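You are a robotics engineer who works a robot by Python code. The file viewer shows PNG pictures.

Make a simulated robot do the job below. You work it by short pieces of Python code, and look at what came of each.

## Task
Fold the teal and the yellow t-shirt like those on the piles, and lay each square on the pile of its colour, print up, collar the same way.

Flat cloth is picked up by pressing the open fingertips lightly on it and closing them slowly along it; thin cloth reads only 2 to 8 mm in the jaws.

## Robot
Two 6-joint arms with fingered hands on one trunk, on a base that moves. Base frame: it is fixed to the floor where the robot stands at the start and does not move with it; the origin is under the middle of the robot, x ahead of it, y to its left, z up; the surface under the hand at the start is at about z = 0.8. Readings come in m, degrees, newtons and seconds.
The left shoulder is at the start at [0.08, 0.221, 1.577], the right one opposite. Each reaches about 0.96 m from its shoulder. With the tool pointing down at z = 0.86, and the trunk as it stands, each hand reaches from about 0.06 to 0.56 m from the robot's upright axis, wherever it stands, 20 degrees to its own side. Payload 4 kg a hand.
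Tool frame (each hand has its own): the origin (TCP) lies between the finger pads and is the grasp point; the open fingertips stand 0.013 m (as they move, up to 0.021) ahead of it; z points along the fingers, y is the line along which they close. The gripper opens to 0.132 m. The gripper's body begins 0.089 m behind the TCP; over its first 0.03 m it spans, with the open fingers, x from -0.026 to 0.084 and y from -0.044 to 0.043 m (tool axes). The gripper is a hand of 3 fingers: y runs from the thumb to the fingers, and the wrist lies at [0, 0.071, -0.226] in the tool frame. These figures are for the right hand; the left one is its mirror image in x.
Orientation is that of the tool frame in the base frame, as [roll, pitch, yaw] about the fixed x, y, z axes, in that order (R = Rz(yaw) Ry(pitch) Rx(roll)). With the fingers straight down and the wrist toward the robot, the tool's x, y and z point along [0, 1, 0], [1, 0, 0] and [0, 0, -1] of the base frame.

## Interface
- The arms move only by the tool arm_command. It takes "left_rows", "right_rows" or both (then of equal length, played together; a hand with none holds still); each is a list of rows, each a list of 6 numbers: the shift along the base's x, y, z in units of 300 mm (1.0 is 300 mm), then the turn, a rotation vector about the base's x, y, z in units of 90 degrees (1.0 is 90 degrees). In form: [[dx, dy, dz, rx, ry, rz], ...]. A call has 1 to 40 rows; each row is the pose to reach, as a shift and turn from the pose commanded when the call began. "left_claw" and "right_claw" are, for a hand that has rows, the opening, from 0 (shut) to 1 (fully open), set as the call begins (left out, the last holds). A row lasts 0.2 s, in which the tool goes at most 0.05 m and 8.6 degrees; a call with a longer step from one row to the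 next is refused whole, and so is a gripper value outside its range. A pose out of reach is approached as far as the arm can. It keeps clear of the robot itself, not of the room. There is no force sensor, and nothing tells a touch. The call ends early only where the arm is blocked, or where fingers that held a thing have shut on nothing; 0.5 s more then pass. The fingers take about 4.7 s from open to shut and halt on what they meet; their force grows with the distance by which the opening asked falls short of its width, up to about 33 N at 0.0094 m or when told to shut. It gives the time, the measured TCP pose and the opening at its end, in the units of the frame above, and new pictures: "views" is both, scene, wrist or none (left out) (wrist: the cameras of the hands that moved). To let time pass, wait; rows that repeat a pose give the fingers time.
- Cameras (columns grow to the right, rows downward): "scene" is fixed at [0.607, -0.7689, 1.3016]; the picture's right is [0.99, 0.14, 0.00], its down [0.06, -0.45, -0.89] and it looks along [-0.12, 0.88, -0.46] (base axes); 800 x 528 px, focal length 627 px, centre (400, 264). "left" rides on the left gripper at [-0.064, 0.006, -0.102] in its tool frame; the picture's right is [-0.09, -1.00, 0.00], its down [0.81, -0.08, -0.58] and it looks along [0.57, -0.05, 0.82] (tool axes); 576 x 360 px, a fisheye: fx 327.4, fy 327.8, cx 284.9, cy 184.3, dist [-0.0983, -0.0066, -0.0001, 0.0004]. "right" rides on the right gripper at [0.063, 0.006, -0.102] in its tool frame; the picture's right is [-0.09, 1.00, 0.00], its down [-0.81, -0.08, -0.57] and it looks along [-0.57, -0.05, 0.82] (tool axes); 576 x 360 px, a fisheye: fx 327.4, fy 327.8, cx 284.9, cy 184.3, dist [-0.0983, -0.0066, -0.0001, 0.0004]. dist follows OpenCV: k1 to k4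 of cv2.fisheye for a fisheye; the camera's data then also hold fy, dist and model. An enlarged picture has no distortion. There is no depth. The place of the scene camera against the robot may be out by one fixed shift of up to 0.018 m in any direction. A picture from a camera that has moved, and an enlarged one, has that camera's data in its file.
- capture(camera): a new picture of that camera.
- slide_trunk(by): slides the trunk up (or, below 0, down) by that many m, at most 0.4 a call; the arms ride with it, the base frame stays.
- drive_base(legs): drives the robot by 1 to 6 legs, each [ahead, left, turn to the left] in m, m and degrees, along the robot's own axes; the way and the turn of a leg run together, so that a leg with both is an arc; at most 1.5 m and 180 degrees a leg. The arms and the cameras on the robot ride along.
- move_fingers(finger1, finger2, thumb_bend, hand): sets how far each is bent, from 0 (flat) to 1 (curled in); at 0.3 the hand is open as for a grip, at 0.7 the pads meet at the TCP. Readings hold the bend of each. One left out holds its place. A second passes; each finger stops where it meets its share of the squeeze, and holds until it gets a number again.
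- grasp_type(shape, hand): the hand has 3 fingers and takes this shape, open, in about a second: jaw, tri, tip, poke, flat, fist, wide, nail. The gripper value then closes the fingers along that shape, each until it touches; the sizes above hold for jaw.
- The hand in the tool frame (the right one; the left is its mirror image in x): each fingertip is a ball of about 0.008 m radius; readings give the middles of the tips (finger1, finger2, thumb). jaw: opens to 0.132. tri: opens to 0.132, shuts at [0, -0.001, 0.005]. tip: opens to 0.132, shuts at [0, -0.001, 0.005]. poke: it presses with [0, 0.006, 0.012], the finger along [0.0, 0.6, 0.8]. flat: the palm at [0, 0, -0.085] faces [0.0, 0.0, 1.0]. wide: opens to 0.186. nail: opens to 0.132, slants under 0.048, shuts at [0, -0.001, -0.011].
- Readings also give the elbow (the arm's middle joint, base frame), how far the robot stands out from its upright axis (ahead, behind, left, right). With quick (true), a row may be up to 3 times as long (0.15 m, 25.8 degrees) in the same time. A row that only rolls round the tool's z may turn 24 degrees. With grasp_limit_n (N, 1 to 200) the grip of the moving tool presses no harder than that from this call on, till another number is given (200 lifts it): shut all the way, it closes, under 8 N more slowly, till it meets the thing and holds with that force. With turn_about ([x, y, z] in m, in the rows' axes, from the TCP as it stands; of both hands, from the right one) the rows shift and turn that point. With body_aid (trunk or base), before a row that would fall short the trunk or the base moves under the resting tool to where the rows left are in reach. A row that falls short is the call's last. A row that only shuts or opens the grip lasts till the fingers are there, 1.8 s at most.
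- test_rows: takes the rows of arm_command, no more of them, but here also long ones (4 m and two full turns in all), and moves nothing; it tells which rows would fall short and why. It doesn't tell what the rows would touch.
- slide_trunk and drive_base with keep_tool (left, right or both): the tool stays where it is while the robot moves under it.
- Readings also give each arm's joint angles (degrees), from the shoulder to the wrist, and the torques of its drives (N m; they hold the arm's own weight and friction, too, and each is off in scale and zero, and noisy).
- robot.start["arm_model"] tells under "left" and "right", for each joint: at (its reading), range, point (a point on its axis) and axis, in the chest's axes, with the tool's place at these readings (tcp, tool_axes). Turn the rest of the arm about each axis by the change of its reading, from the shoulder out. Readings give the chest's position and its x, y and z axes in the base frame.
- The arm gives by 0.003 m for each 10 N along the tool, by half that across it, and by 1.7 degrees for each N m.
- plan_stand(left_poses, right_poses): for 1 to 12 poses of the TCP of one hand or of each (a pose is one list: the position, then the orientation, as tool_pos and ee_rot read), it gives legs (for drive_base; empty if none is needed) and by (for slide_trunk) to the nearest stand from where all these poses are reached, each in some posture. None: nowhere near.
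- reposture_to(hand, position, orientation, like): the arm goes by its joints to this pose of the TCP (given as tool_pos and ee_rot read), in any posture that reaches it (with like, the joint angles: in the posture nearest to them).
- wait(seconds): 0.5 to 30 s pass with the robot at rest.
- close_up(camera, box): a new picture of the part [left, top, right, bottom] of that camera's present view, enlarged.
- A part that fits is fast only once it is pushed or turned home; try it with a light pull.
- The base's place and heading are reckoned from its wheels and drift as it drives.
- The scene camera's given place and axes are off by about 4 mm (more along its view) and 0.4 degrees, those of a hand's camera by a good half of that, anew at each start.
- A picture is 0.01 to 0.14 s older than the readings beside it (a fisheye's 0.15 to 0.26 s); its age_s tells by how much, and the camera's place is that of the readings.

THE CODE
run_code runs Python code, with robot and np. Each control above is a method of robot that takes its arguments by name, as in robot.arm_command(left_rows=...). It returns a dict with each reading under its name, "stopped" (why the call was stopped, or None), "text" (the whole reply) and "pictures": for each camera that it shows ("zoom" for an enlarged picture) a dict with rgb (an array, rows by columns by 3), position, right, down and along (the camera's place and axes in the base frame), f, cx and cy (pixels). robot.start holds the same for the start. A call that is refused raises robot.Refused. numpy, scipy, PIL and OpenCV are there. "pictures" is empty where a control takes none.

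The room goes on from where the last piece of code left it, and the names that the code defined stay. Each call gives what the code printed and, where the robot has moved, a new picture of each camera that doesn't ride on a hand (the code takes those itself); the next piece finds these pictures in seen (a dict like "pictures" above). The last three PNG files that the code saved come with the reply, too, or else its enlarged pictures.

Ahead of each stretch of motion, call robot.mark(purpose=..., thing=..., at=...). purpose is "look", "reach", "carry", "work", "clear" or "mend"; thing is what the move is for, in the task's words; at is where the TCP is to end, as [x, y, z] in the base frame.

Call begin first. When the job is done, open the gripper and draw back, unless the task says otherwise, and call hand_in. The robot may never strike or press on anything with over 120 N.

Request:
begin()

```text
The code runs in /workdir/runs/start0.
t: 0.0
left_tool_pos: [0.7287, 0.2213, 1.0461]
left_ee_rot: [151.4, 0.0, 90.0]
left_grip_width: 0.1319
left_shape: jaw
left_bend: [0.3, 0.3, 0.3]
left_fingertips: [[-0.0115, 0.0735, 0.005], [0.0118, 0.0736, 0.0046], [0.0004, -0.0749, 0.0043]]
left_joint angles: [0.0, 36.7, 0.0, 56.7, 0.0, -104.5, 0.0]
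left_joint torques: [-2.37, 16.69, 2.26, 8.21, 0.11, -0.09, -0.38]
left_elbow: [0.334, 0.221, 1.299]
right_tool_pos: [0.6183, -0.0961, 0.9976]
right_ee_rot: [-179.9, 0.1, 89.8]
right_grip_width: 0.1319
right_shape: jaw
right_bend: [0.3, 0.3, 0.3]
right_fingertips: [[0.0125, 0.074, 0.0046], [-0.0115, 0.0745, 0.0057], [-0.0001, -0.0754, 0.0037]]
right_joint angles: [-11.6, 45.2, 0.0, 31.7, 8.4, -116.1, 12.8]
right_joint torques: [-0.87, 25.33, 1.46, 2.88, -0.01, -1.06, 0.03]
right_elbow: [0.367, -0.162, 1.34]
trunk travel left (down, up): [-0.829, 0.011]
robot x, y, heading: [-0.0007, 0.0003, -0.0]
stands out: [0.81, 0.29, 0.29, 0.3]
chest position: [0.006, 0.0006, 1.5767]
chest axes: [[1.0, 0.0, -0.0037], [0.0, 1.0, -0.0004], [0.0037, 0.0004, 1.0]]
at 0 s; pictures: scene
```

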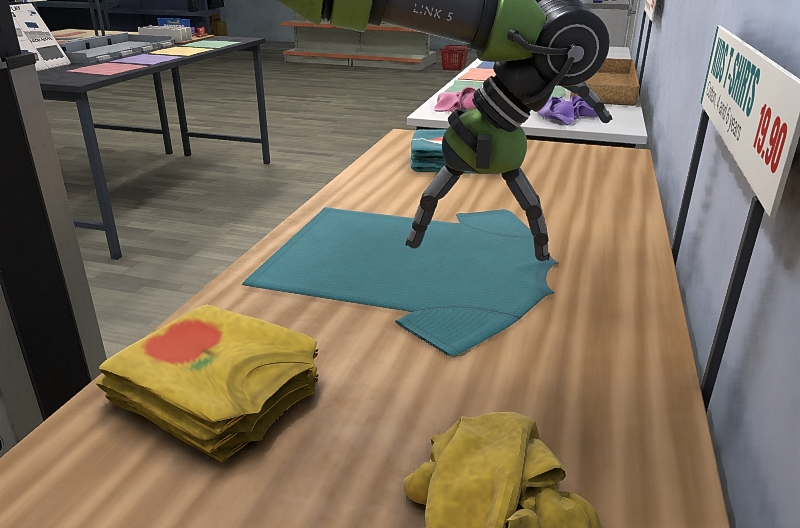

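```python
from PIL import Image
import cv2, json
print(robot.start.keys())
print(json.dumps(robot.start['arm_model'], default=str)[:3000])
P={}
for c in ['scene','left','right']:
    r=robot.capture(camera=c)
    p=r['pictures'][c]; P[c]=p
    print(c,{k:(v if k!='rgb' else v.shape) for k,v in p.items()})
    Image.fromarray(p['rgb']).resize((p['rgb'].shape[1]*2,p['rgb'].shape[0]*2),Image.LANCZOS).save(c+'0.png')
```

```text
dict_keys(['stopped', 'text', 't', 'left_tool_pos', 'left_ee_rot', 'left_grip_width', 'left_shape', 'left_bend', 'left_fingertips', 'left_joint angles', 'left_joint torques', 'left_elbow', 'right_tool_pos', 'right_ee_rot', 'right_grip_width', 'right_shape', 'right_bend', 'right_fingertips', 'right_joint angles', 'right_joint torques', 'right_elbow', 'trunk travel left (down, up)', 'robot x, y, heading', 'stands out', 'chest position', 'chest axes', 'pictures', 'arm_model'])
{"left": {"at": [0.0, 36.66, 0.0, 56.67, -0.01, -104.51, 0.01], "range": [[-107.0, 107.0], [-66.0, 124.0], [0.0, 0.0], [2.0, 147.0], [-164.0, 164.0], [-115.0, 115.0], [-172.0, 172.0]], "point": [[0.0738, 0.2202, 0.1041], [0.0741, 0.2203, 0.0005], [0.1416, 0.2203, -0.0895], [0.3295, 0.2204, -0.2767], [0.4411, 0.2204, -0.3078], [0.6732, 0.2204, -0.2934], [0.6599, 0.2204, -0.3622]], "axis": [[-0.0037, -0.0004, 1.0], [0.0, -1.0, -0.0004], [0.0, 0.0, 0.0], [0.0, -1.0, -0.0004], [-0.9981, 0.0, -0.0618], [0.0001, -1.0, -0.0006], [0.1901, -0.0006, 0.9818]], "slides": [false, false, false, false, false, false, false], "tcp": [0.7209, 0.2206, -0.525], "tool_axes": [[-0.0002, 1.0, 0.0006], [0.8743, -0.0001, 0.4854], [0.4854, 0.0006, -0.8743]]}, "right": {"at": [-11.62, 45.25, 0.0, 31.72, 8.36, -116.05, 12.81], "range": [[-107.0, 107.0], [-66.0, 124.0], [0.0, 0.0], [2.0, 147.0], [-164.0, 164.0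], [-115.0, 115.0], [-172.0, 172.0]], "point": [[0.0738, -0.2214, 0.1039], [0.0741, -0.2214, 0.0003], [0.1527, -0.2053, -0.0786], [0.362, -0.1623, -0.2356], [0.4583, -0.1425, -0.2969], [0.6805, -0.0969, -0.3485], [0.6357, -0.0968, -0.4024]], "axis": [[0.0037, 0.0004, -1.0], [0.2014, -0.9795, 0.0004], [0.0, 0.0, 0.0], [0.2014, -0.9795, 0.0004], [0.9551, 0.1963, -0.2218], [0.1677, -0.9757, -0.1413], [-0.6389, 0.0016, -0.7693]], "slides": [false, false, false, false, false, false, false], "tcp": [0.6109, -0.0968, -0.5745], "tool_axes": [[0.003, 1.0, -0.0004], [1.0, -0.003, 0.0051], [0.0051, -0.0004, -1.0]]}}
scene {'position': array([ 0.607 , -0.7689,  1.3016]), 'right': array([0.9905, 0.1374, 0.    ]), 'down': array([ 0.063 , -0.454 , -0.8888]), 'along': array([-0.1221,  0.8803, -0.4584]), 'f': 627.2, 'cx': 400.0, 'cy': 264.0, 'age_s': 0.044, 'rgb': (528, 800, 3)}
left {'position': array([0.6853, 0.1579, 1.139 ]), 'right': array([-0.874 , -0.0932, -0.4769]), 'down': array([-0.3427,  0.8141,  0.4688]), 'along': array([ 0.3446,  0.5731, -0.7434]), 'f': 327.4, 'cx': 284.9, 'cy': 184.3, 'fy': 327.8, 'dist': array([-0.0983, -0.0066, -0.0001,  0.0004]), 'model': 'fisheye', 'age_s': 0.211, 'rgb': (360, 576, 3)}
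right {'position': array([ 0.6245, -0.0325,  1.0995]), 'right': array([ 0.9955, -0.0952, -0.0021]), 'down': array([-0.0765, -0.8139,  0.5759]), 'along': array([-0.0565, -0.5731, -0.8175]), 'f': 327.4, 'cx': 284.9, 'cy': 184.3, 'fy': 327.8, 'dist': array([-0.0983, -0.0066, -0.0001,  0.0004]), 'model': 'fisheye', 'age_s': 0.168, 'rgb': (360, 576, 3)}
at 0 s; pictures: scene0.png, left0.png, right0.png
```

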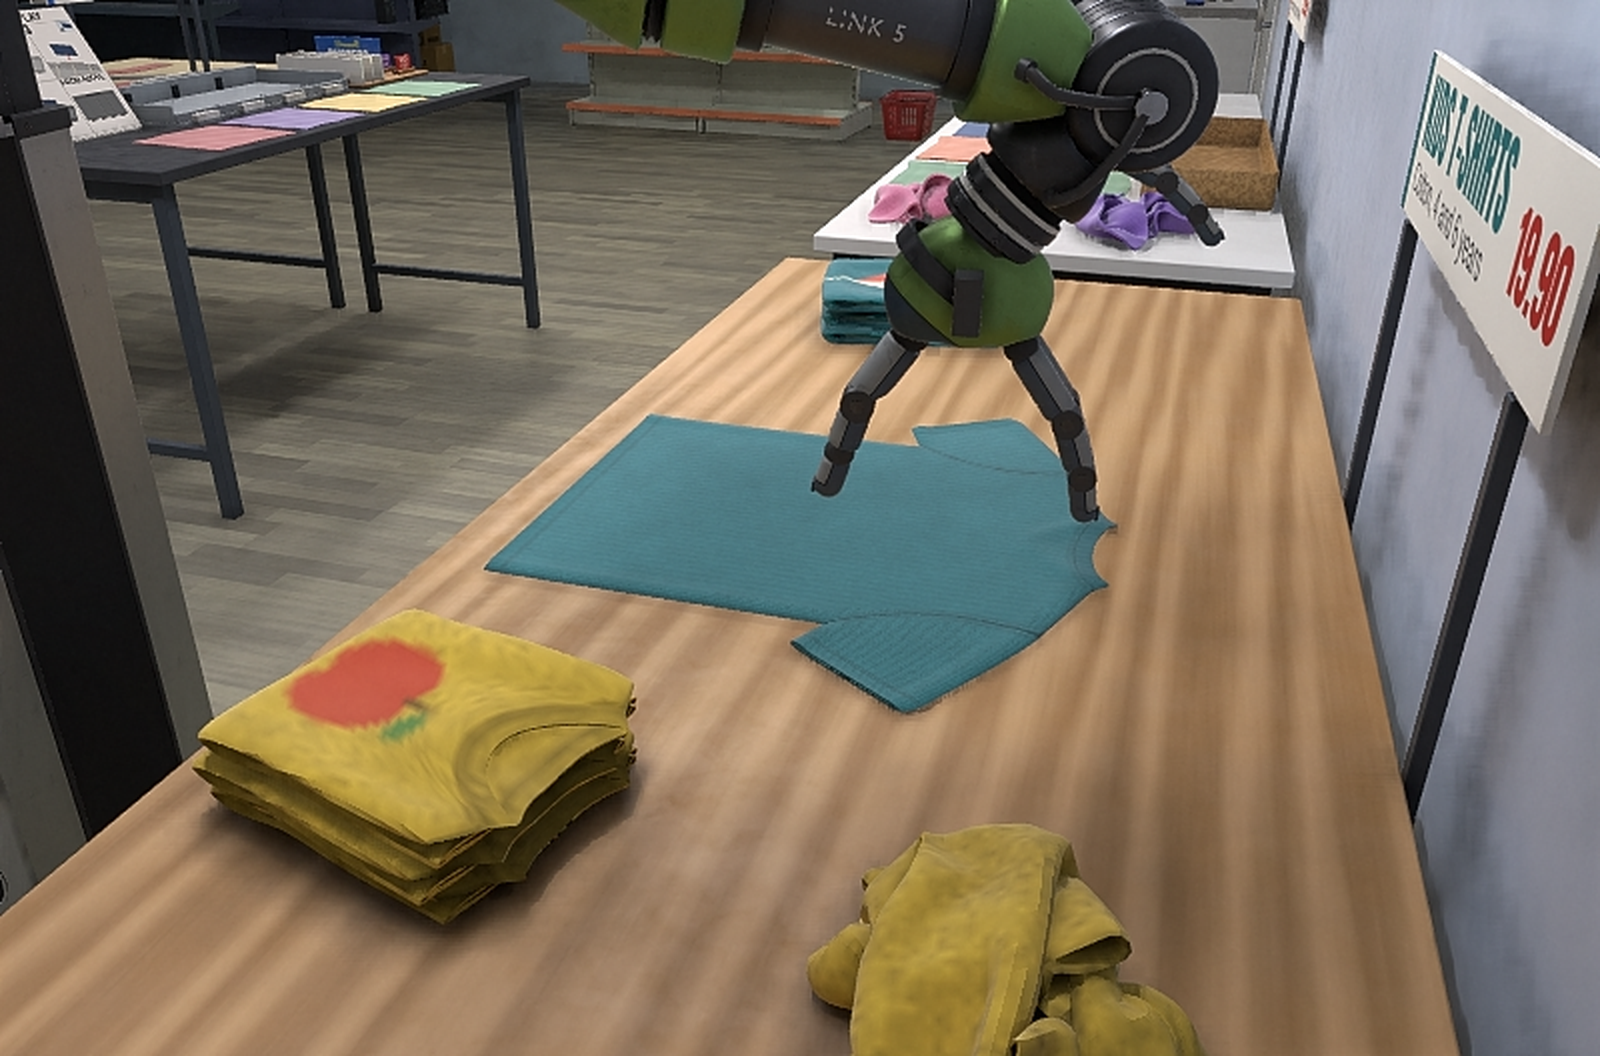

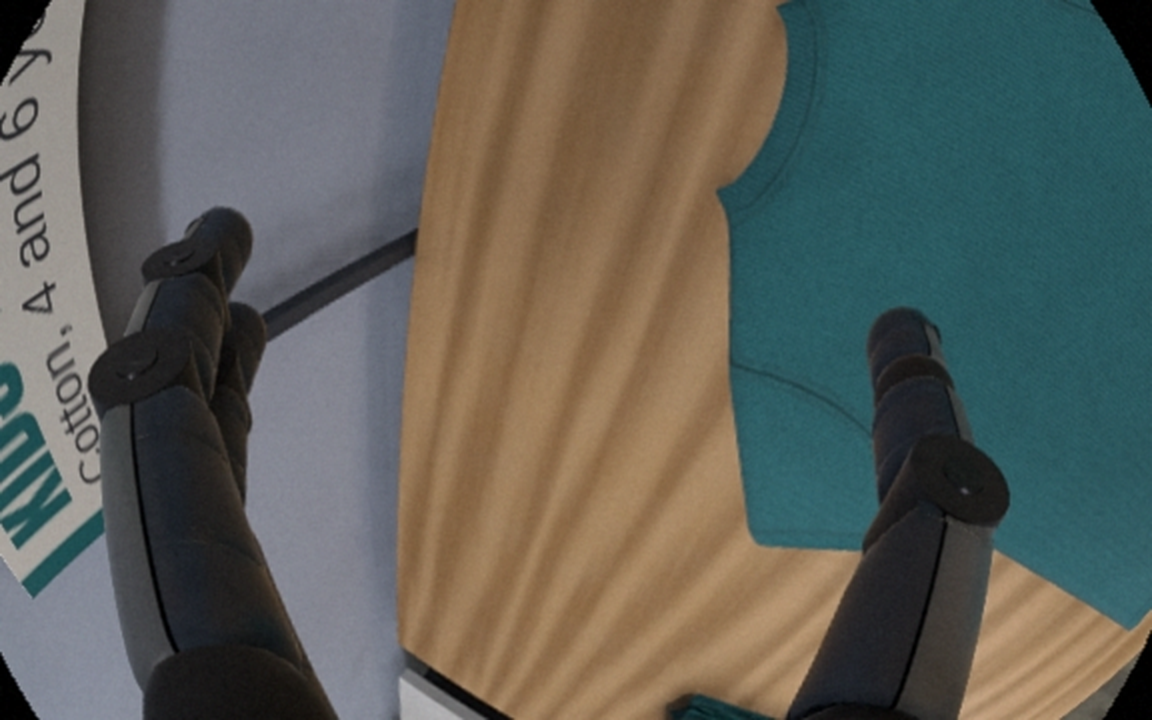

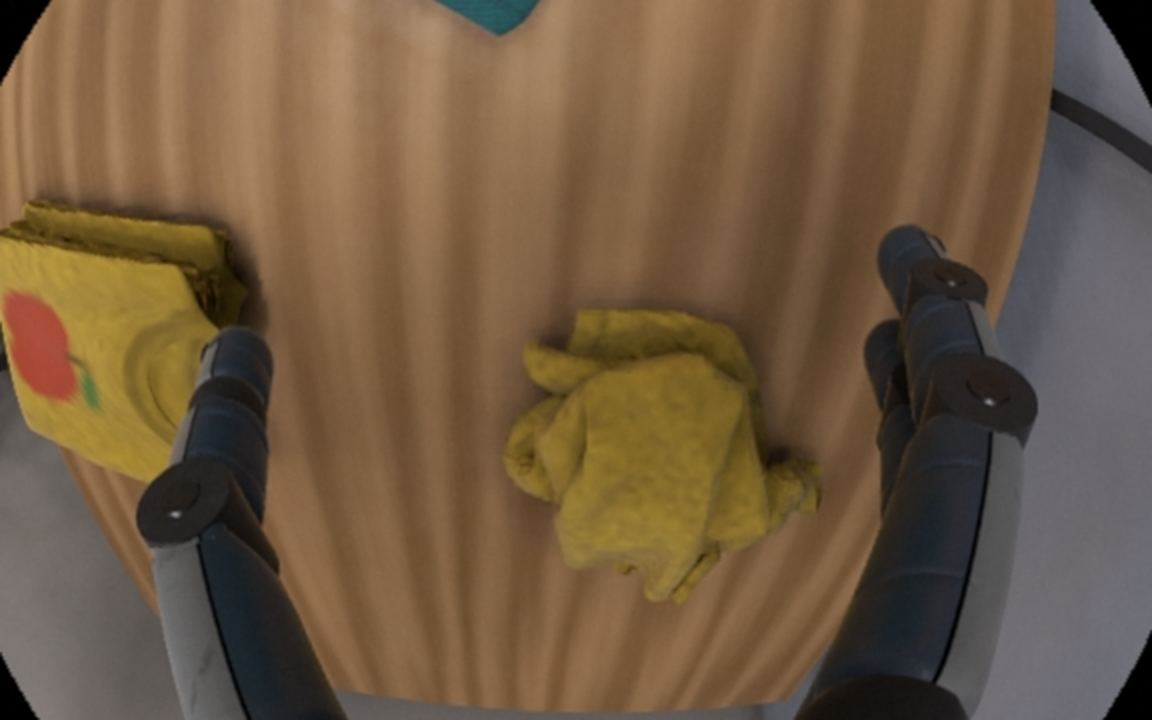

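```python
from scipy.spatial.transform import Rotation as Rot
from PIL import ImageDraw
def ray(p,u,v):
    x=(u-p['cx'])/p['f']; y=(v-p['cy'])/p.get('fy',p['f'])
    if p.get('model')=='fisheye':
        k=p['dist']; td=np.hypot(x,y); t=td
        for _ in range(20):
            t=td/(1+k[0]*t**2+k[1]*t**4+k[2]*t**6+k[3]*t**8)
        s=np.tan(t)/max(td,1e-9); x*=s; y*=s
    d=np.array(p['along'])+x*np.array(p['right'])+y*np.array(p['down'])
    return d/np.linalg.norm(d)
def onz(p,u,v,z=0.8):
    d=ray(p,u,v); o=np.array(p['position']); return o+d*(z-o[2])/d[2]
def proj(p,X):
    X=np.asarray(X,float)-np.array(p['position'])
    a=X@np.array(p['right']); b=X@np.array(p['down']); c=X@np.array(p['along'])
    if p.get('model')=='fisheye':
        r=np.hypot(a,b); t=np.arctan2(r,c); k=p['dist']
        td=t*(1+k[0]*t**2+k[1]*t**4+k[2]*t**6+k[3]*t**8)
        td=np.where(t>1.35,10,td)
        s=td/np.maximum(r,1e-9); return np.stack([p['cx']+p['f']*a*s,p['cy']+p['fy']*b*s],-1)
    c=np.where(c<1e-3,1e-3,c)
    return np.stack([p['cx']+p['f']*a/c,p['cy']+p['f']*b/c],-1)
def tri(obs):
    A=np.zeros((3,3)); b=np.zeros(3)
    for p,u,v in obs:
        d=ray(p,u,v); M=np.eye(3)-np.outer(d,d); A+=M; b+=M@np.array(p['position'])
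    X=np.linalg.solve(A,b)
    err=[np.linalg.norm(np.cross(X-np.array(p['position']),ray(p,u,v))) for p,u,v in obs]
    return X,np.round(err,4)
def ortho(p,z=0.8,xr=(0.15,0.95),yr=(-0.8,0.9),s=1000,name=None,grid=0.05,pts=None):
    # picture: up=+x, left=+y
    H=int(round((xr[1]-xr[0])*s)); W=int(round((yr[1]-yr[0])*s))
    xs=xr[1]-np.arange(H)/s; ys=yr[1]-np.arange(W)/s
    X=np.stack([np.repeat(xs[:,None],W,1),np.repeat(ys[None],H,0),np.full((H,W),z)],-1)
    uv=proj(p,X).astype(np.float32)
    im=cv2.remap(p['rgb'],uv[...,0],uv[...,1],cv2.INTER_CUBIC)
    if name is None: return im
    I=Image.fromarray(im); d=ImageDraw.Draw(I,'RGBA')
    if grid:
        for x in np.arange(np.ceil(xr[0]/grid-1e-6)*grid,xr[1]+1e-6,grid):
            r=(xr[1]-x)*s; d.line([(0,r),(W,r)],fill=(255,255,255,60)); d.text((2,r-11),'%.2f'%x,fill=(255,255,255,255))
        for y in np.arange(np.ceil(yr[0]/grid-1e-6)*grid,yr[1]+1e-6,grid):
            c=(yr[1]-y)*s; d.line([(c,0),(c,H)],fill=(255,255,255,60)); d.text((c+2,2),'%.2f'%y,fill=(255,255,255,255))
    if pts is not None:
        for q in pts:
            c=(yr[1]-q[1])*s; r=(xr[1]-q[0])*s; d.ellipse([c-3,r-3,c+3,r+3],outline=(255,0,0,255))
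    I.save(name); return im
ortho(P['scene'],name='o_scene.png',yr=(-0.6,1.1));
z1=robot.close_up(camera='scene',box=[80,280,340,480])['pictures']['zoom']
z2=robot.close_up(camera='scene',box=[390,110,530,200])['pictures']['zoom']
Image.fromarray(z1['rgb']).save('z1.png');Image.fromarray(z2['rgb']).save('z2.png')
print(z1['rgb'].shape, {k:v for k,v in z1.items() if k!='rgb'})
# table height
print(tri([(P['scene'],903/2,712/2),(P['right'],502/2,37/2)]))
print(tri([(P['scene'],1117/2,525/2),(P['left'],717/2,190/2)]))
print(tri([(P['scene'],1012/2,418/2),(P['left'],753/2,545/2)]))
print(tri([(P['scene'],651/2,415/2),(P['left'],1130/2,630/2)]))
print(tri([(P['scene'],1301/2,298/2),(P['left'],400/2,645/2)]))
```

```text
(528, 800, 3) {'position': array([ 0.607 , -0.7689,  1.3016]), 'right': array([0.9905, 0.1374, 0.    ]), 'down': array([ 0.063 , -0.454 , -0.8888]), 'along': array([-0.1221,  0.8803, -0.4584]), 'f': 1655.8, 'cx': 901.6, 'cy': -42.2, 'age_s': 0.044}
(array([ 0.58480367, -0.05723211,  0.79300811]), array([0.005, 0.005]))
(array([0.76045943, 0.27005096, 0.7859173 ]), array([0.0084, 0.0084]))
(array([0.66976677, 0.53977573, 0.77267327]), array([0.0076, 0.0076]))
(array([0.2688886 , 0.47432294, 0.78346311]), array([0.0019, 0.0019]))
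(array([1.0824512 , 1.06323292, 0.77922985]), array([0.0099, 0.0099]))
at 0 s; pictures: o_scene.png, z1.png, z2.png
```

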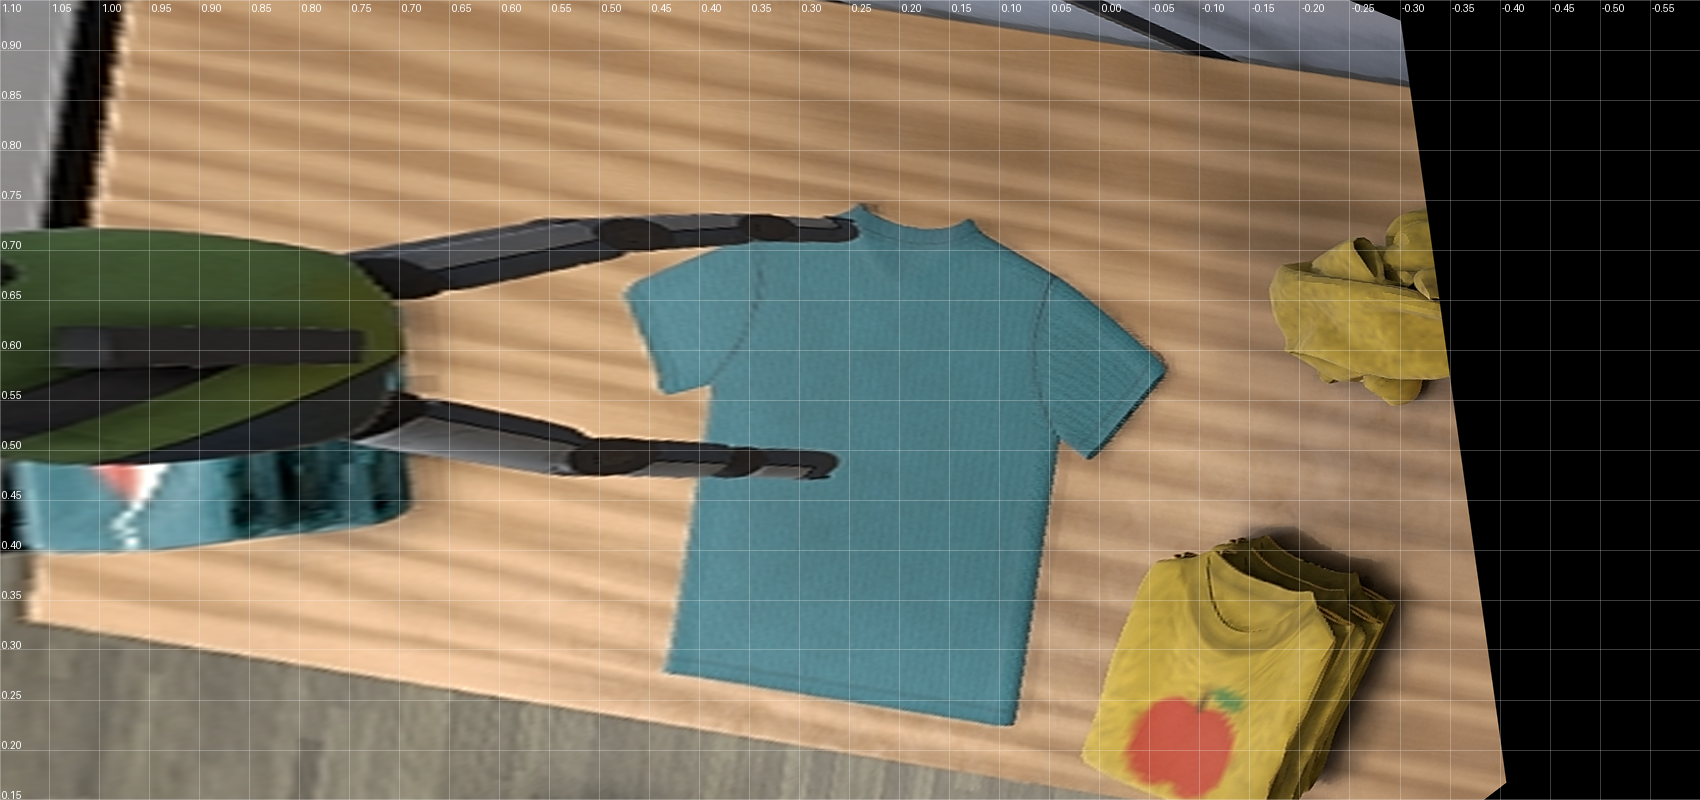

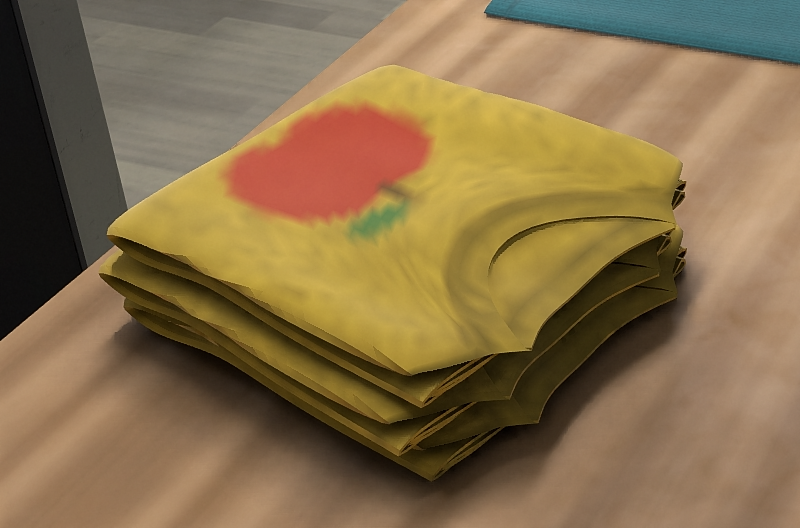

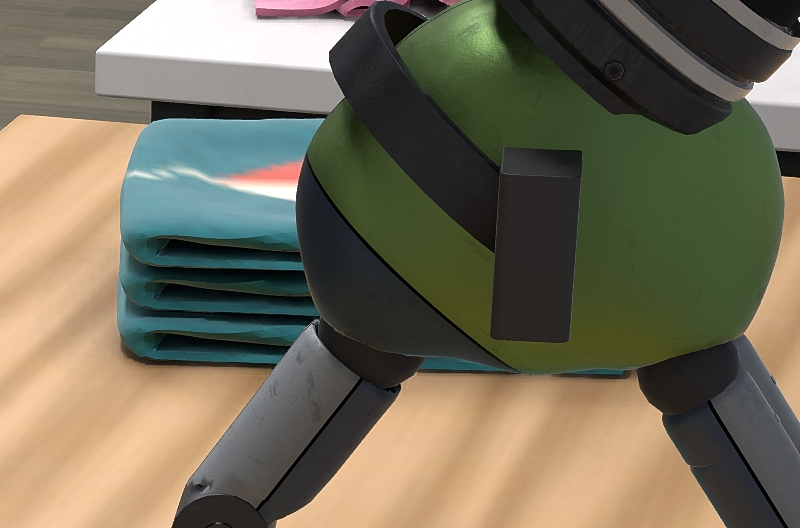

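```python
S=robot.start
def RM(rpy): return Rot.from_euler('xyz',rpy,degrees=True).as_matrix()
def tipsw(r,h):
    return np.array(r[h+'_tool_pos'])+np.array(r[h+'_fingertips'])@RM(r[h+'_ee_rot']).T
for h in ['left','right']:
    T=tipsw(S,h); print(h,T.round(4)); print(proj(P['scene'],T).round(1)); print(proj(P[h],T).round(1))
def zoom(cam,box,name=None):
    z=robot.close_up(camera=cam,box=[int(b) for b in box])['pictures']['zoom']
    if name: Image.fromarray(z['rgb']).save(name)
    return z
def draw(p,pts,name,scale=1,rad=None):
    I=Image.fromarray(p['rgb']); 
    if scale!=1: I=I.resize((int(I.width*scale),int(I.height*scale)),Image.LANCZOS)
    d=ImageDraw.Draw(I)
    for X in pts:
        u,v=(proj(p,X)+0.5)*scale-0.5
        r=3 if rad is None else rad*p['f']/((np.array(X)-p['position'])@p['along'])*scale
        d.ellipse([u-r,v-r,u+r,v+r],outline=(255,0,0))
    I.save(name)
za=zoom('scene',[390,180,570,300]); draw(za,tipsw(S,'right'),'za.png',2,0.008)
zb=zoom('scene',[540,60,680,150]); draw(zb,tipsw(S,'left'),'zb.png',1,0.008)
ortho(P['right'],name='o_r.png',xr=(0.05,1.0),yr=(-1.0,0.1))
```

```text
left [[0.7956 0.2098 1.0769]
 [0.7955 0.2331 1.0773]
 [0.665  0.2217 1.0065]]
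[[614.  109. ]
 [611.5 105.1]
 [521.4 148.8]]
[[109.5 123.8]
 [117.2 171.8]
 [453.4 177. ]]
right [[ 0.6923 -0.0839  0.9928]
 [ 0.6927 -0.1079  0.9918]
 [ 0.5429 -0.0959  0.994 ]]
[[552.6 237.3]
 [554.5 247. ]
 [424.5 233.4]]
[[463.4 123.3]
 [454.6 171. ]
 [115.5 177.8]]
at 0 s; pictures: za.png, zb.png, o_r.png
```

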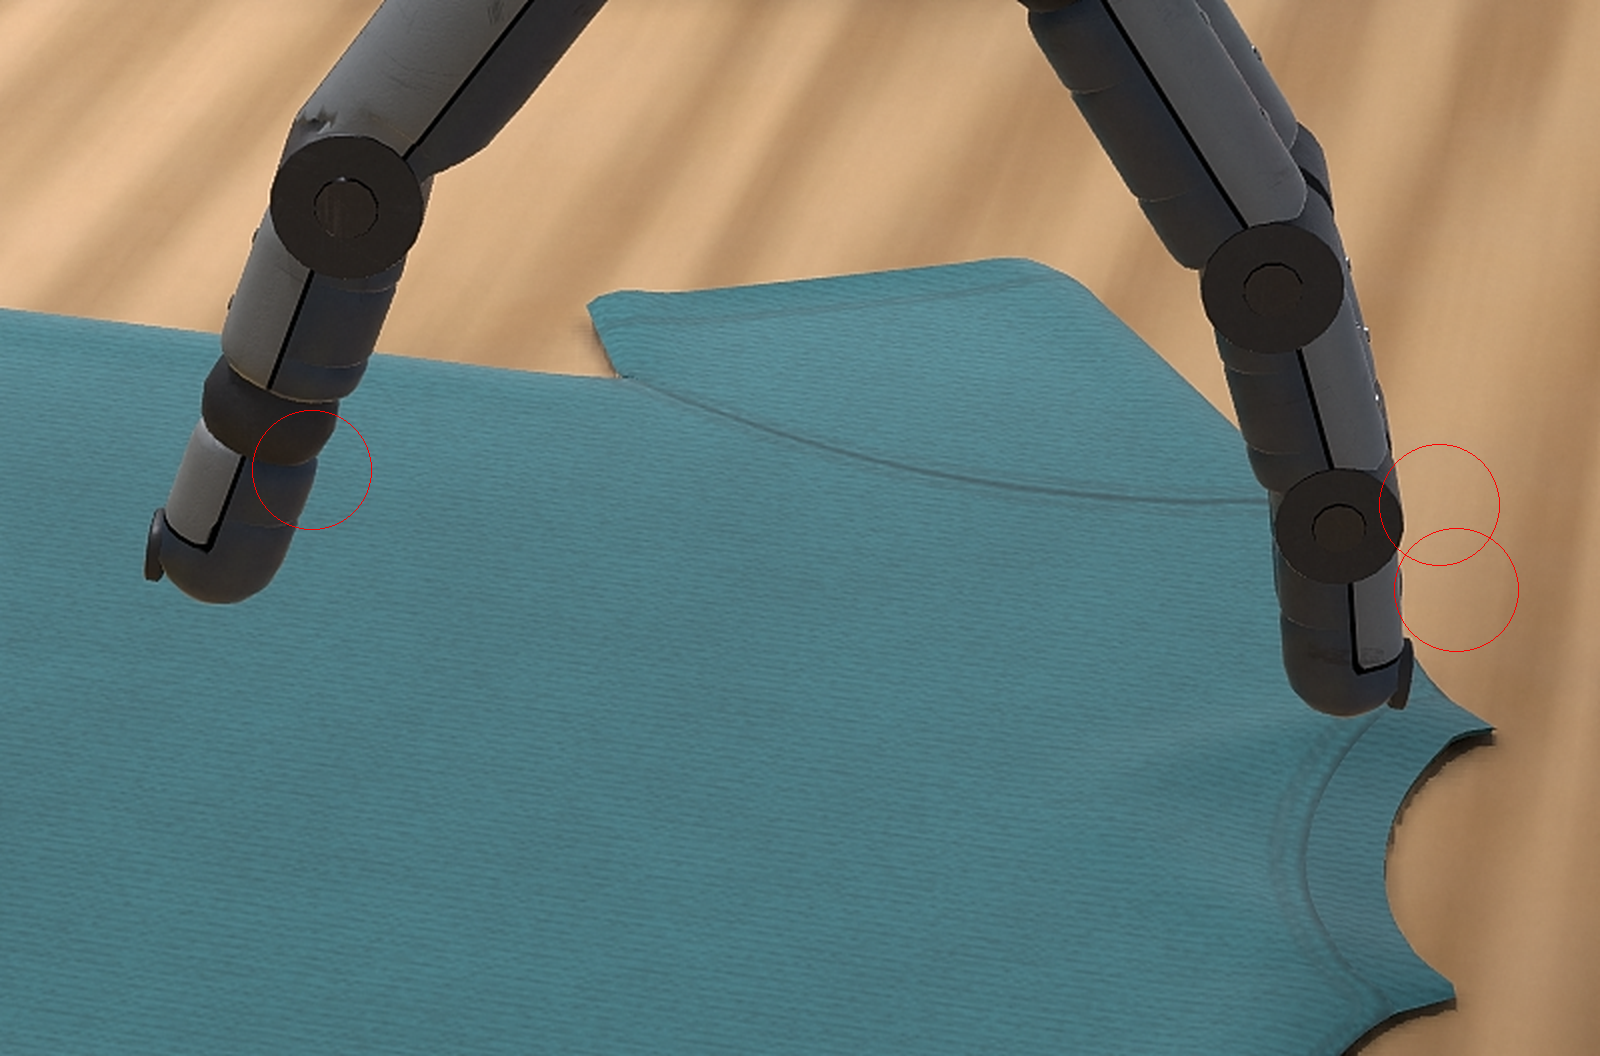

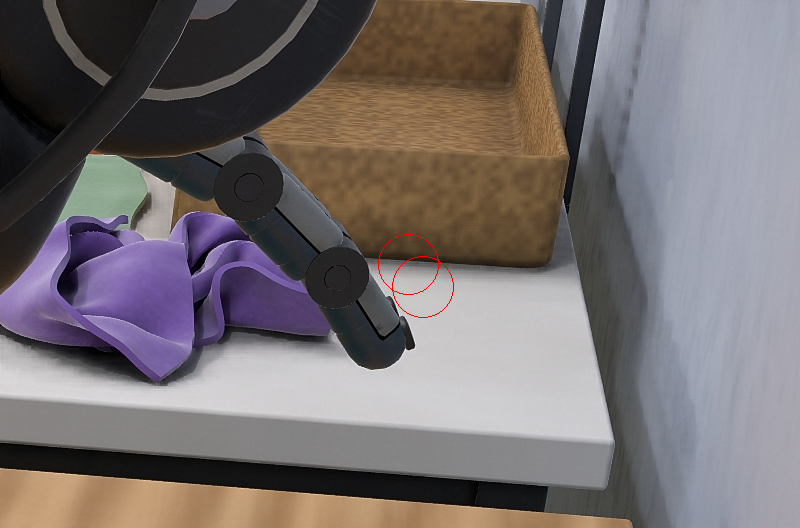

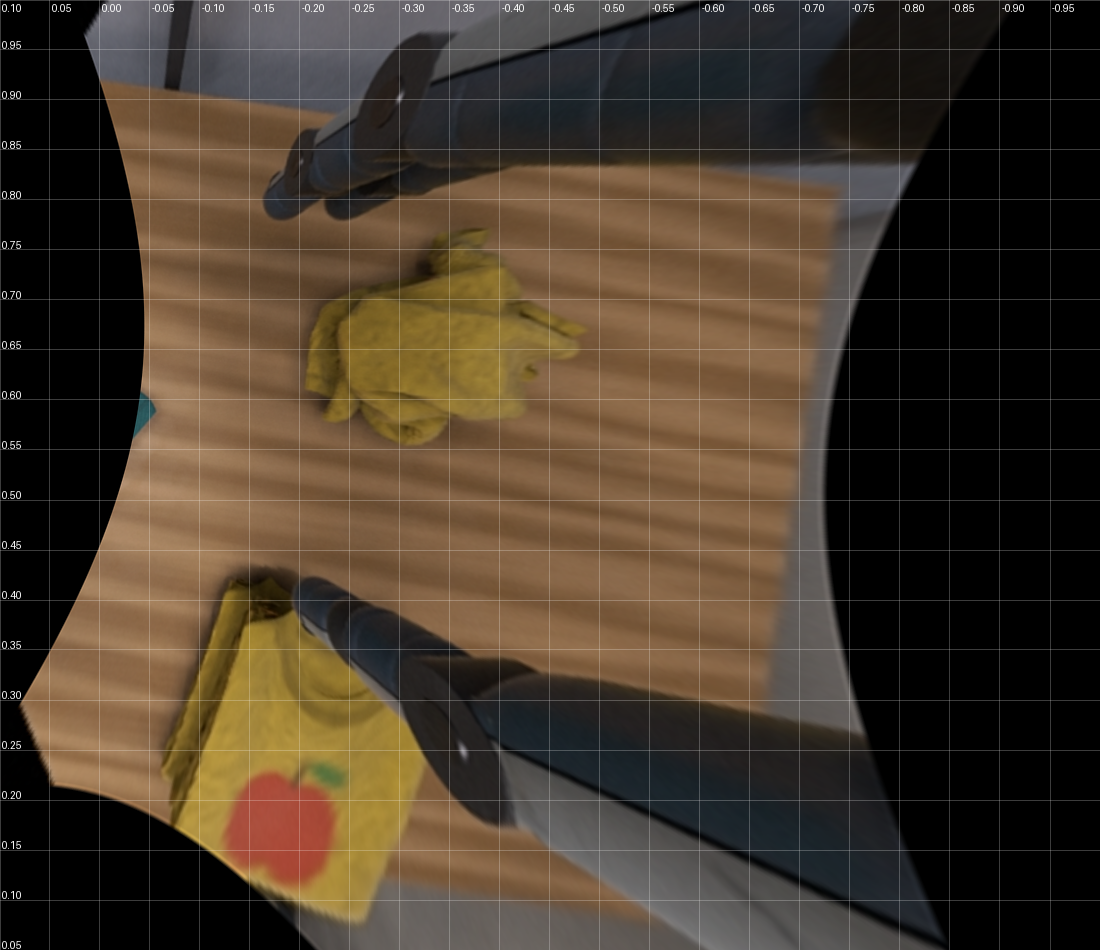

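```python
from scipy.optimize import least_squares
def adj(p,x):
    q=dict(p); Rr=Rot.from_rotvec(x[3:6]).as_matrix()
    q['position']=np.array(p['position'])+x[:3]
    for k in ['right','down','along']: q[k]=Rr@np.array(p[k])
    return q
TR=tipsw(S,'right'); TL=tipsw(S,'left')
known=[(za,TR[2],(222/2,545/2)),(za,TR[1],(1343/2,656/2)),(zb,TL[0],(375,338))]
pairs=[((903,712),'right',(502,37),0.003),((1117,525),'left',(717,190),0.006),((1012,418),'left',(753,545),0.004),((651,415),'left',(1130,630),0.003),((1301,298),'left',(400,645),0.0)]
def res(x):
    out=[]
    for p,X,uv in known:
        q=adj(p,x[:6]); out+=list(np.cross(X-q['position'],ray(q,*uv))/0.001)
    q=adj(P['scene'],x[:6])
    H={'left':adj(P['left'],x[7:13]),'right':adj(P['right'],x[13:19])}
    for uv,h,uv2,dz in pairs:
        a=onz(q,uv[0]/2-.25,uv[1]/2-.25,x[6]+dz); b=onz(H[h],uv2[0]/2-.25,uv2[1]/2-.25,x[6]+dz)
        dist=np.linalg.norm(a-q['position'])
        out+=list((a-b)[:2]/np.array([0.003*dist,0.006*dist**2]))
    out+=list(x[:3]/0.011)+list(x[3:6]/0.005)
    for o in (7,13): out+=list(x[o:o+3]/0.002)+list(x[o+3:o+6]/0.003)
    return np.array(out)
x0=np.zeros(19); x0[6]=0.8
sol=least_squares(res,x0); print(sol.x.round(4)); print(sol.fun.round(1))
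cov=np.linalg.inv(sol.jac.T@sol.jac); print(np.sqrt(np.diag(cov)).round(4)[:7])
SC=sol.x[:6].copy(); ZT=sol.x[6]
def scene():
    return adj(robot.capture(camera='scene')['pictures']['scene'],SC)
def szoom(box,name=None): return adj(zoom('scene',box,name),SC)
# arm model
AM=S['arm_model']
def fk_chest(h,q):
    m=AM[h]; R=np.eye(3); t=np.zeros(3); pts=[]
    for i in range(7):
        a=np.array(m['axis'][i]); p=np.array(m['point'][i]); pts.append(R@p+t)
        if i==2: continue
        Ri=Rot.from_rotvec(a/np.linalg.norm(a)*np.radians(q[i]-m['at'][i])).as_matrix()
        t=R@(p-Ri@p)+t; R=R@Ri
    return R@np.array(m['tcp'])+t, R@np.array(m['tool_axes']).T, np.array(pts)
for h in ['left','right']:
    p,R,pts=fk_chest(h,S[h+'_joint angles']); C=np.array(S['chest axes']).T
    print(C@p+S['chest position'], Rot.from_matrix(C@R).as_euler('xyz',degrees=True))
    m=AM[h]; A=np.array(m['tool_axes']); print('J7 axis in tool',A@np.array(m['axis'][6]),'pt',A@(np.array(m['point'][6])-m['tcp']),'J6 pt',A@(np.array(m['point'][5])-m['tcp']))
    print(fk_chest(h,[0]*7))
```

```text
[ 1.300e-02 -2.400e-03  9.500e-03  3.800e-03 -3.200e-03  2.800e-03
  7.982e-01 -1.500e-03 -5.000e-04  4.000e-04  5.000e-04  1.100e-03
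  2.000e-04  4.000e-04  8.000e-04 -1.000e-04  6.000e-04 -3.000e-04
 -0.000e+00]
[-0.8 -0.1 -0.   1.1  0.3  0.8 -0.4 -0.2 -1.   0.3  1.  -0.4 -0.7 -1.3
 -0.1 -0.3 -0.1  0.7 -0.3  1.2 -0.2  0.9  0.8 -0.6  0.6 -0.7 -0.3  0.2
  0.2  0.4  0.1  0.2  0.4 -0.1  0.2 -0.1 -0. ]
[0.0026 0.0036 0.0035 0.0032 0.0034 0.0028 0.0029]
[0.72549691 0.2209333  1.04960754] [1.51093532e+02 1.18944206e-03 9.00010927e+01]
J7 axis in tool [-4.8940000e-05  6.4277021e-01 -7.6611356e-01] pt [-9.0120000e-05  2.5690840e-02 -1.7194556e-01] J6 pt [-5.1500000e-05  7.0714550e-02 -2.2564158e-01]
(array([ 0.16853749,  0.2207131 , -0.93446416]), array([[ 1.07368582e-04,  7.63593203e-01,  6.45708259e-01],
       [ 1.00000008e+00, -3.68346816e-04,  2.67022746e-04],
       [ 4.68851064e-04,  6.45708096e-01, -7.63593336e-01]]), array([[ 7.38000000e-02,  2.20200000e-01,  1.04100000e-01],
       [ 7.41000000e-02,  2.20300000e-01,  5.00000000e-04],
       [ 7.45121364e-02,  2.20309000e-01, -1.11999245e-01],
       [ 1.13473508e-01,  2.20439063e-01, -3.74358263e-01],
       [ 7.59435405e-02,  2.20470465e-01, -4.83963329e-01],
       [ 7.68372910e-02,  2.20569248e-01, -7.16507866e-01],
       [ 7.71294436e-02,  2.20563454e-01, -7.86581004e-01]]))
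[ 0.61398519 -0.09660578  0.99948053] [-1.79955066e+02  2.42586743e-02  8.98139710e+01]
J7 axis in tool [-8.9800000e-06 -6.4282823e-01  7.6604097e-01] pt [ 5.5600000e-06  2.5677710e-02 -1.7197352e-01] J6 pt [ 1.84000e-05  7.07529e-02 -2.25645e-01]
(array([ 0.1684272 , -0.22110498, -0.93472893]), array([[-2.85399138e-06,  7.63712386e-01,  6.45581831e-01],
       [ 1.00000452e+00, -2.27770896e-04,  2.86754426e-04],
       [ 3.53031751e-04,  6.45583728e-01, -7.63708182e-01]]), array([[ 7.38000000e-02, -2.21400000e-01,  1.03900000e-01],
       [ 7.40933608e-02, -2.21382369e-01,  2.99982488e-04],
       [ 7.45436646e-02, -2.21371135e-01, -1.12226357e-01],
       [ 1.13471163e-01, -2.21250818e-01, -3.74503168e-01],
       [ 7.59150847e-02, -2.21187639e-01, -4.84106803e-01],
       [ 7.67938360e-02, -2.21170293e-01, -7.16730937e-01],
       [ 7.70169587e-02, -2.21151900e-01, -7.86818096e-01]]))
at 0 s; pictures: none, as the robot has not moved
```

```python
ZT=0.799
sc=adj(P['scene'],SC)
ortho(sc,z=ZT+0.003,name='o_scene.png',xr=(0.15,0.85),yr=(-0.15,0.6),s=1600)
zr=zoom('right',[0,80,170,260],'zr.png')
z1c=adj(z1,SC); z2c=adj(z2,SC)
Image.fromarray(z1['rgb']).resize((1600,1056),Image.LANCZOS).save('z1.png')
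print(zr['rgb'].shape)
print('teal pile bottom', onz(z2c,135,362,ZT), onz(z2c,628,374,ZT))
print('edges',[onz(sc,u/2,v/2,ZT).round(3) for u,v in [(0,918),(400,585),(787,258),(1301,298),(1455,1050)]])
```

```text
(576, 576, 3)
teal pile bottom [0.44446479 0.72682897 0.799     ] [0.65914282 0.74333855 0.799     ]
edges [array([ 0.109, -0.317,  0.799]), array([0.171, 0.07 , 0.799]), array([0.333, 1.125, 0.799]), array([1.078, 1.026, 0.799]), array([ 0.882, -0.294,  0.799])]
at 0 s; pictures: o_scene.png, zr.png, z1.png
```

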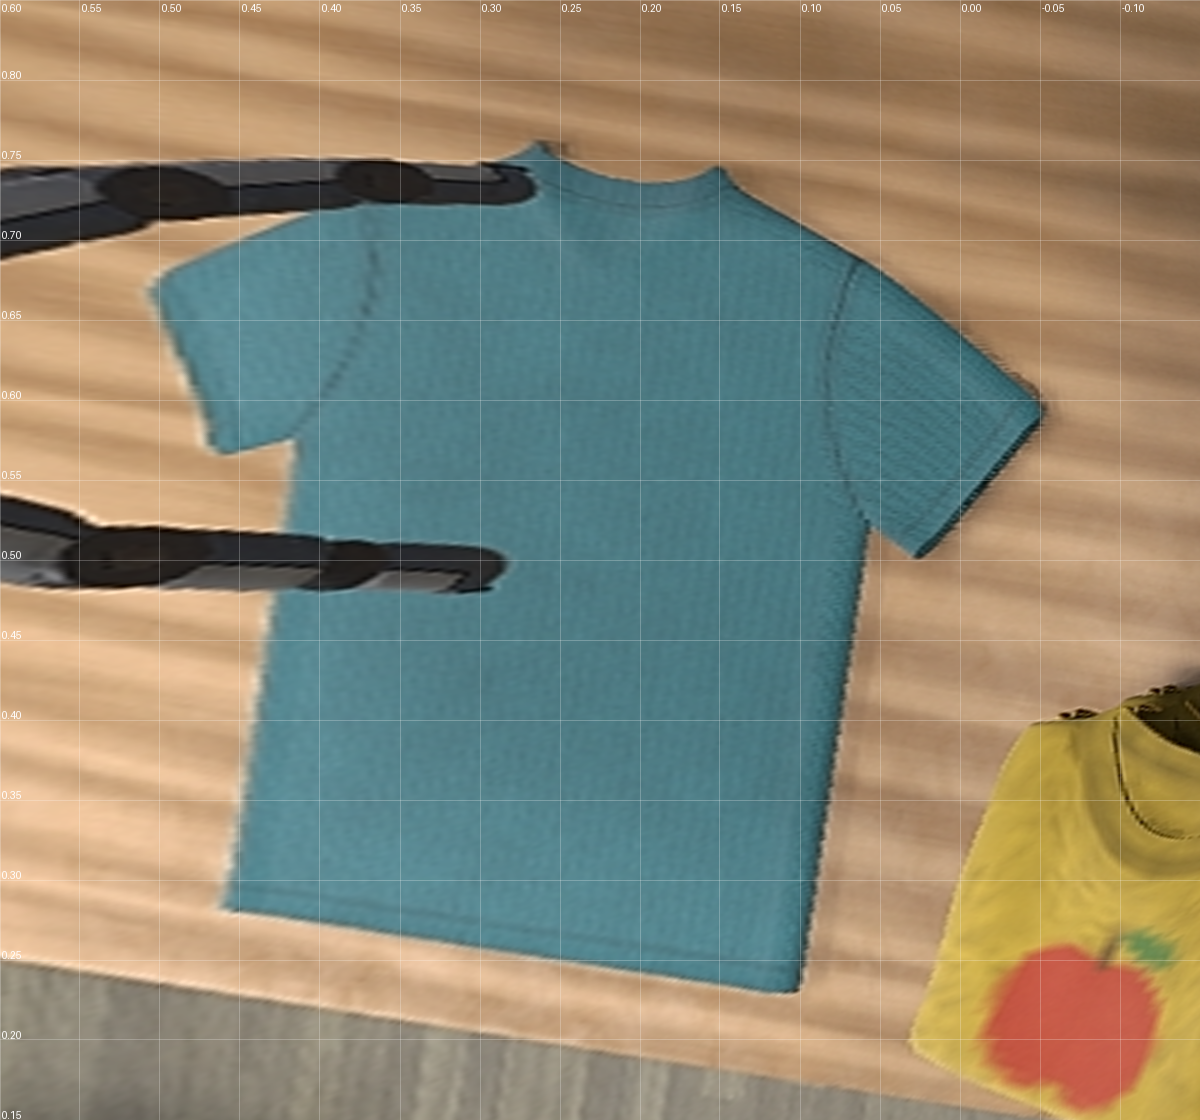

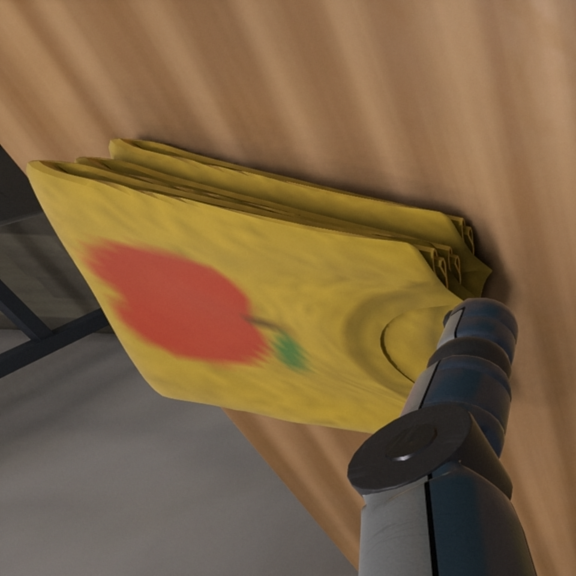

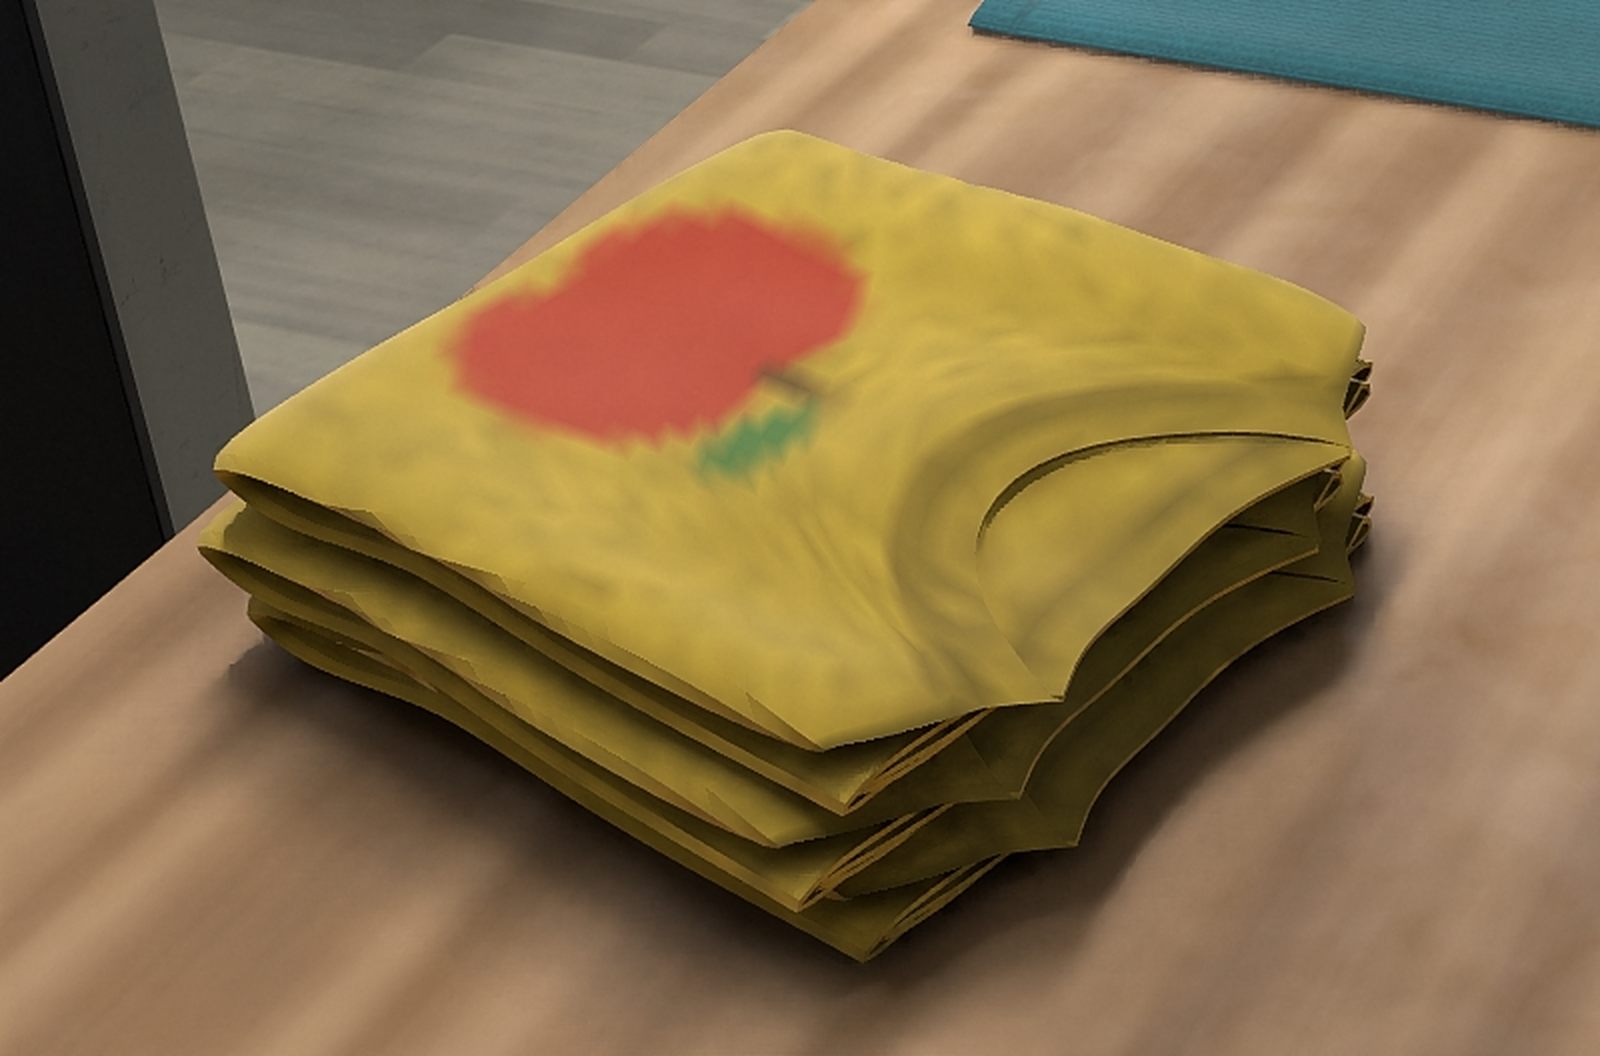

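```python
for nm,a,b in [('fold L',(785,130),(28,163)),('fold R',(216,460),(160,394)),('shoulder L',(1362,322),(412,245)),('stem',(765,372),(243,319)),('leaf',(700,470),(305,368)),('collar low',(985,520),(383,340))]:
    print(nm,tri([(z1c,a[0]/2,a[1]/2),(zr,*b)]))
for nm,a in [('foldL',(785,130)),('foldR',(216,460)),('shL',(1362,325)),('shR',(820,748)),('neckL',(1352,447)),('neckR',(1062,698))]:
    print(nm,onz(z1c,a[0]/2,a[1]/2,0.866).round(3))
print('bottom',onz(z1c,865/2,960/2,0.803),onz(z1c,255/2,620/2,0.81))
ortho(sc,z=0.866,name='o_y.png',xr=(0.1,0.55),yr=(-0.4,0.05),s=2000)
```

```text
fold L (array([ 0.2497079 , -0.06184636,  0.85897683]), array([0.0014, 0.0014]))
fold R (array([ 0.18211561, -0.21780085,  0.85818695]), array([0.0017, 0.0017]))
shoulder L (array([ 0.42292454, -0.12434709,  0.85783065]), array([0.0008, 0.0008]))
stem (array([ 0.28794034, -0.1635144 ,  0.85649012]), array([0.0007, 0.0007]))
leaf (array([ 0.29444131, -0.20684577,  0.85656269]), array([0.0049, 0.0049]))
collar low (array([ 0.35366615, -0.19587482,  0.84411451]), array([0.0017, 0.0017]))
foldL [ 0.254 -0.071  0.866]
foldR [ 0.187 -0.225  0.866]
shL [ 0.426 -0.136  0.866]
shR [ 0.358 -0.296  0.866]
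neckL [ 0.436 -0.184  0.866]
neckR [ 0.4   -0.275  0.866]
bottom [ 0.3564919  -0.28900252  0.803     ] [ 0.17697092 -0.21307243  0.81      ]
at 0 s; pictures: o_y.png
```

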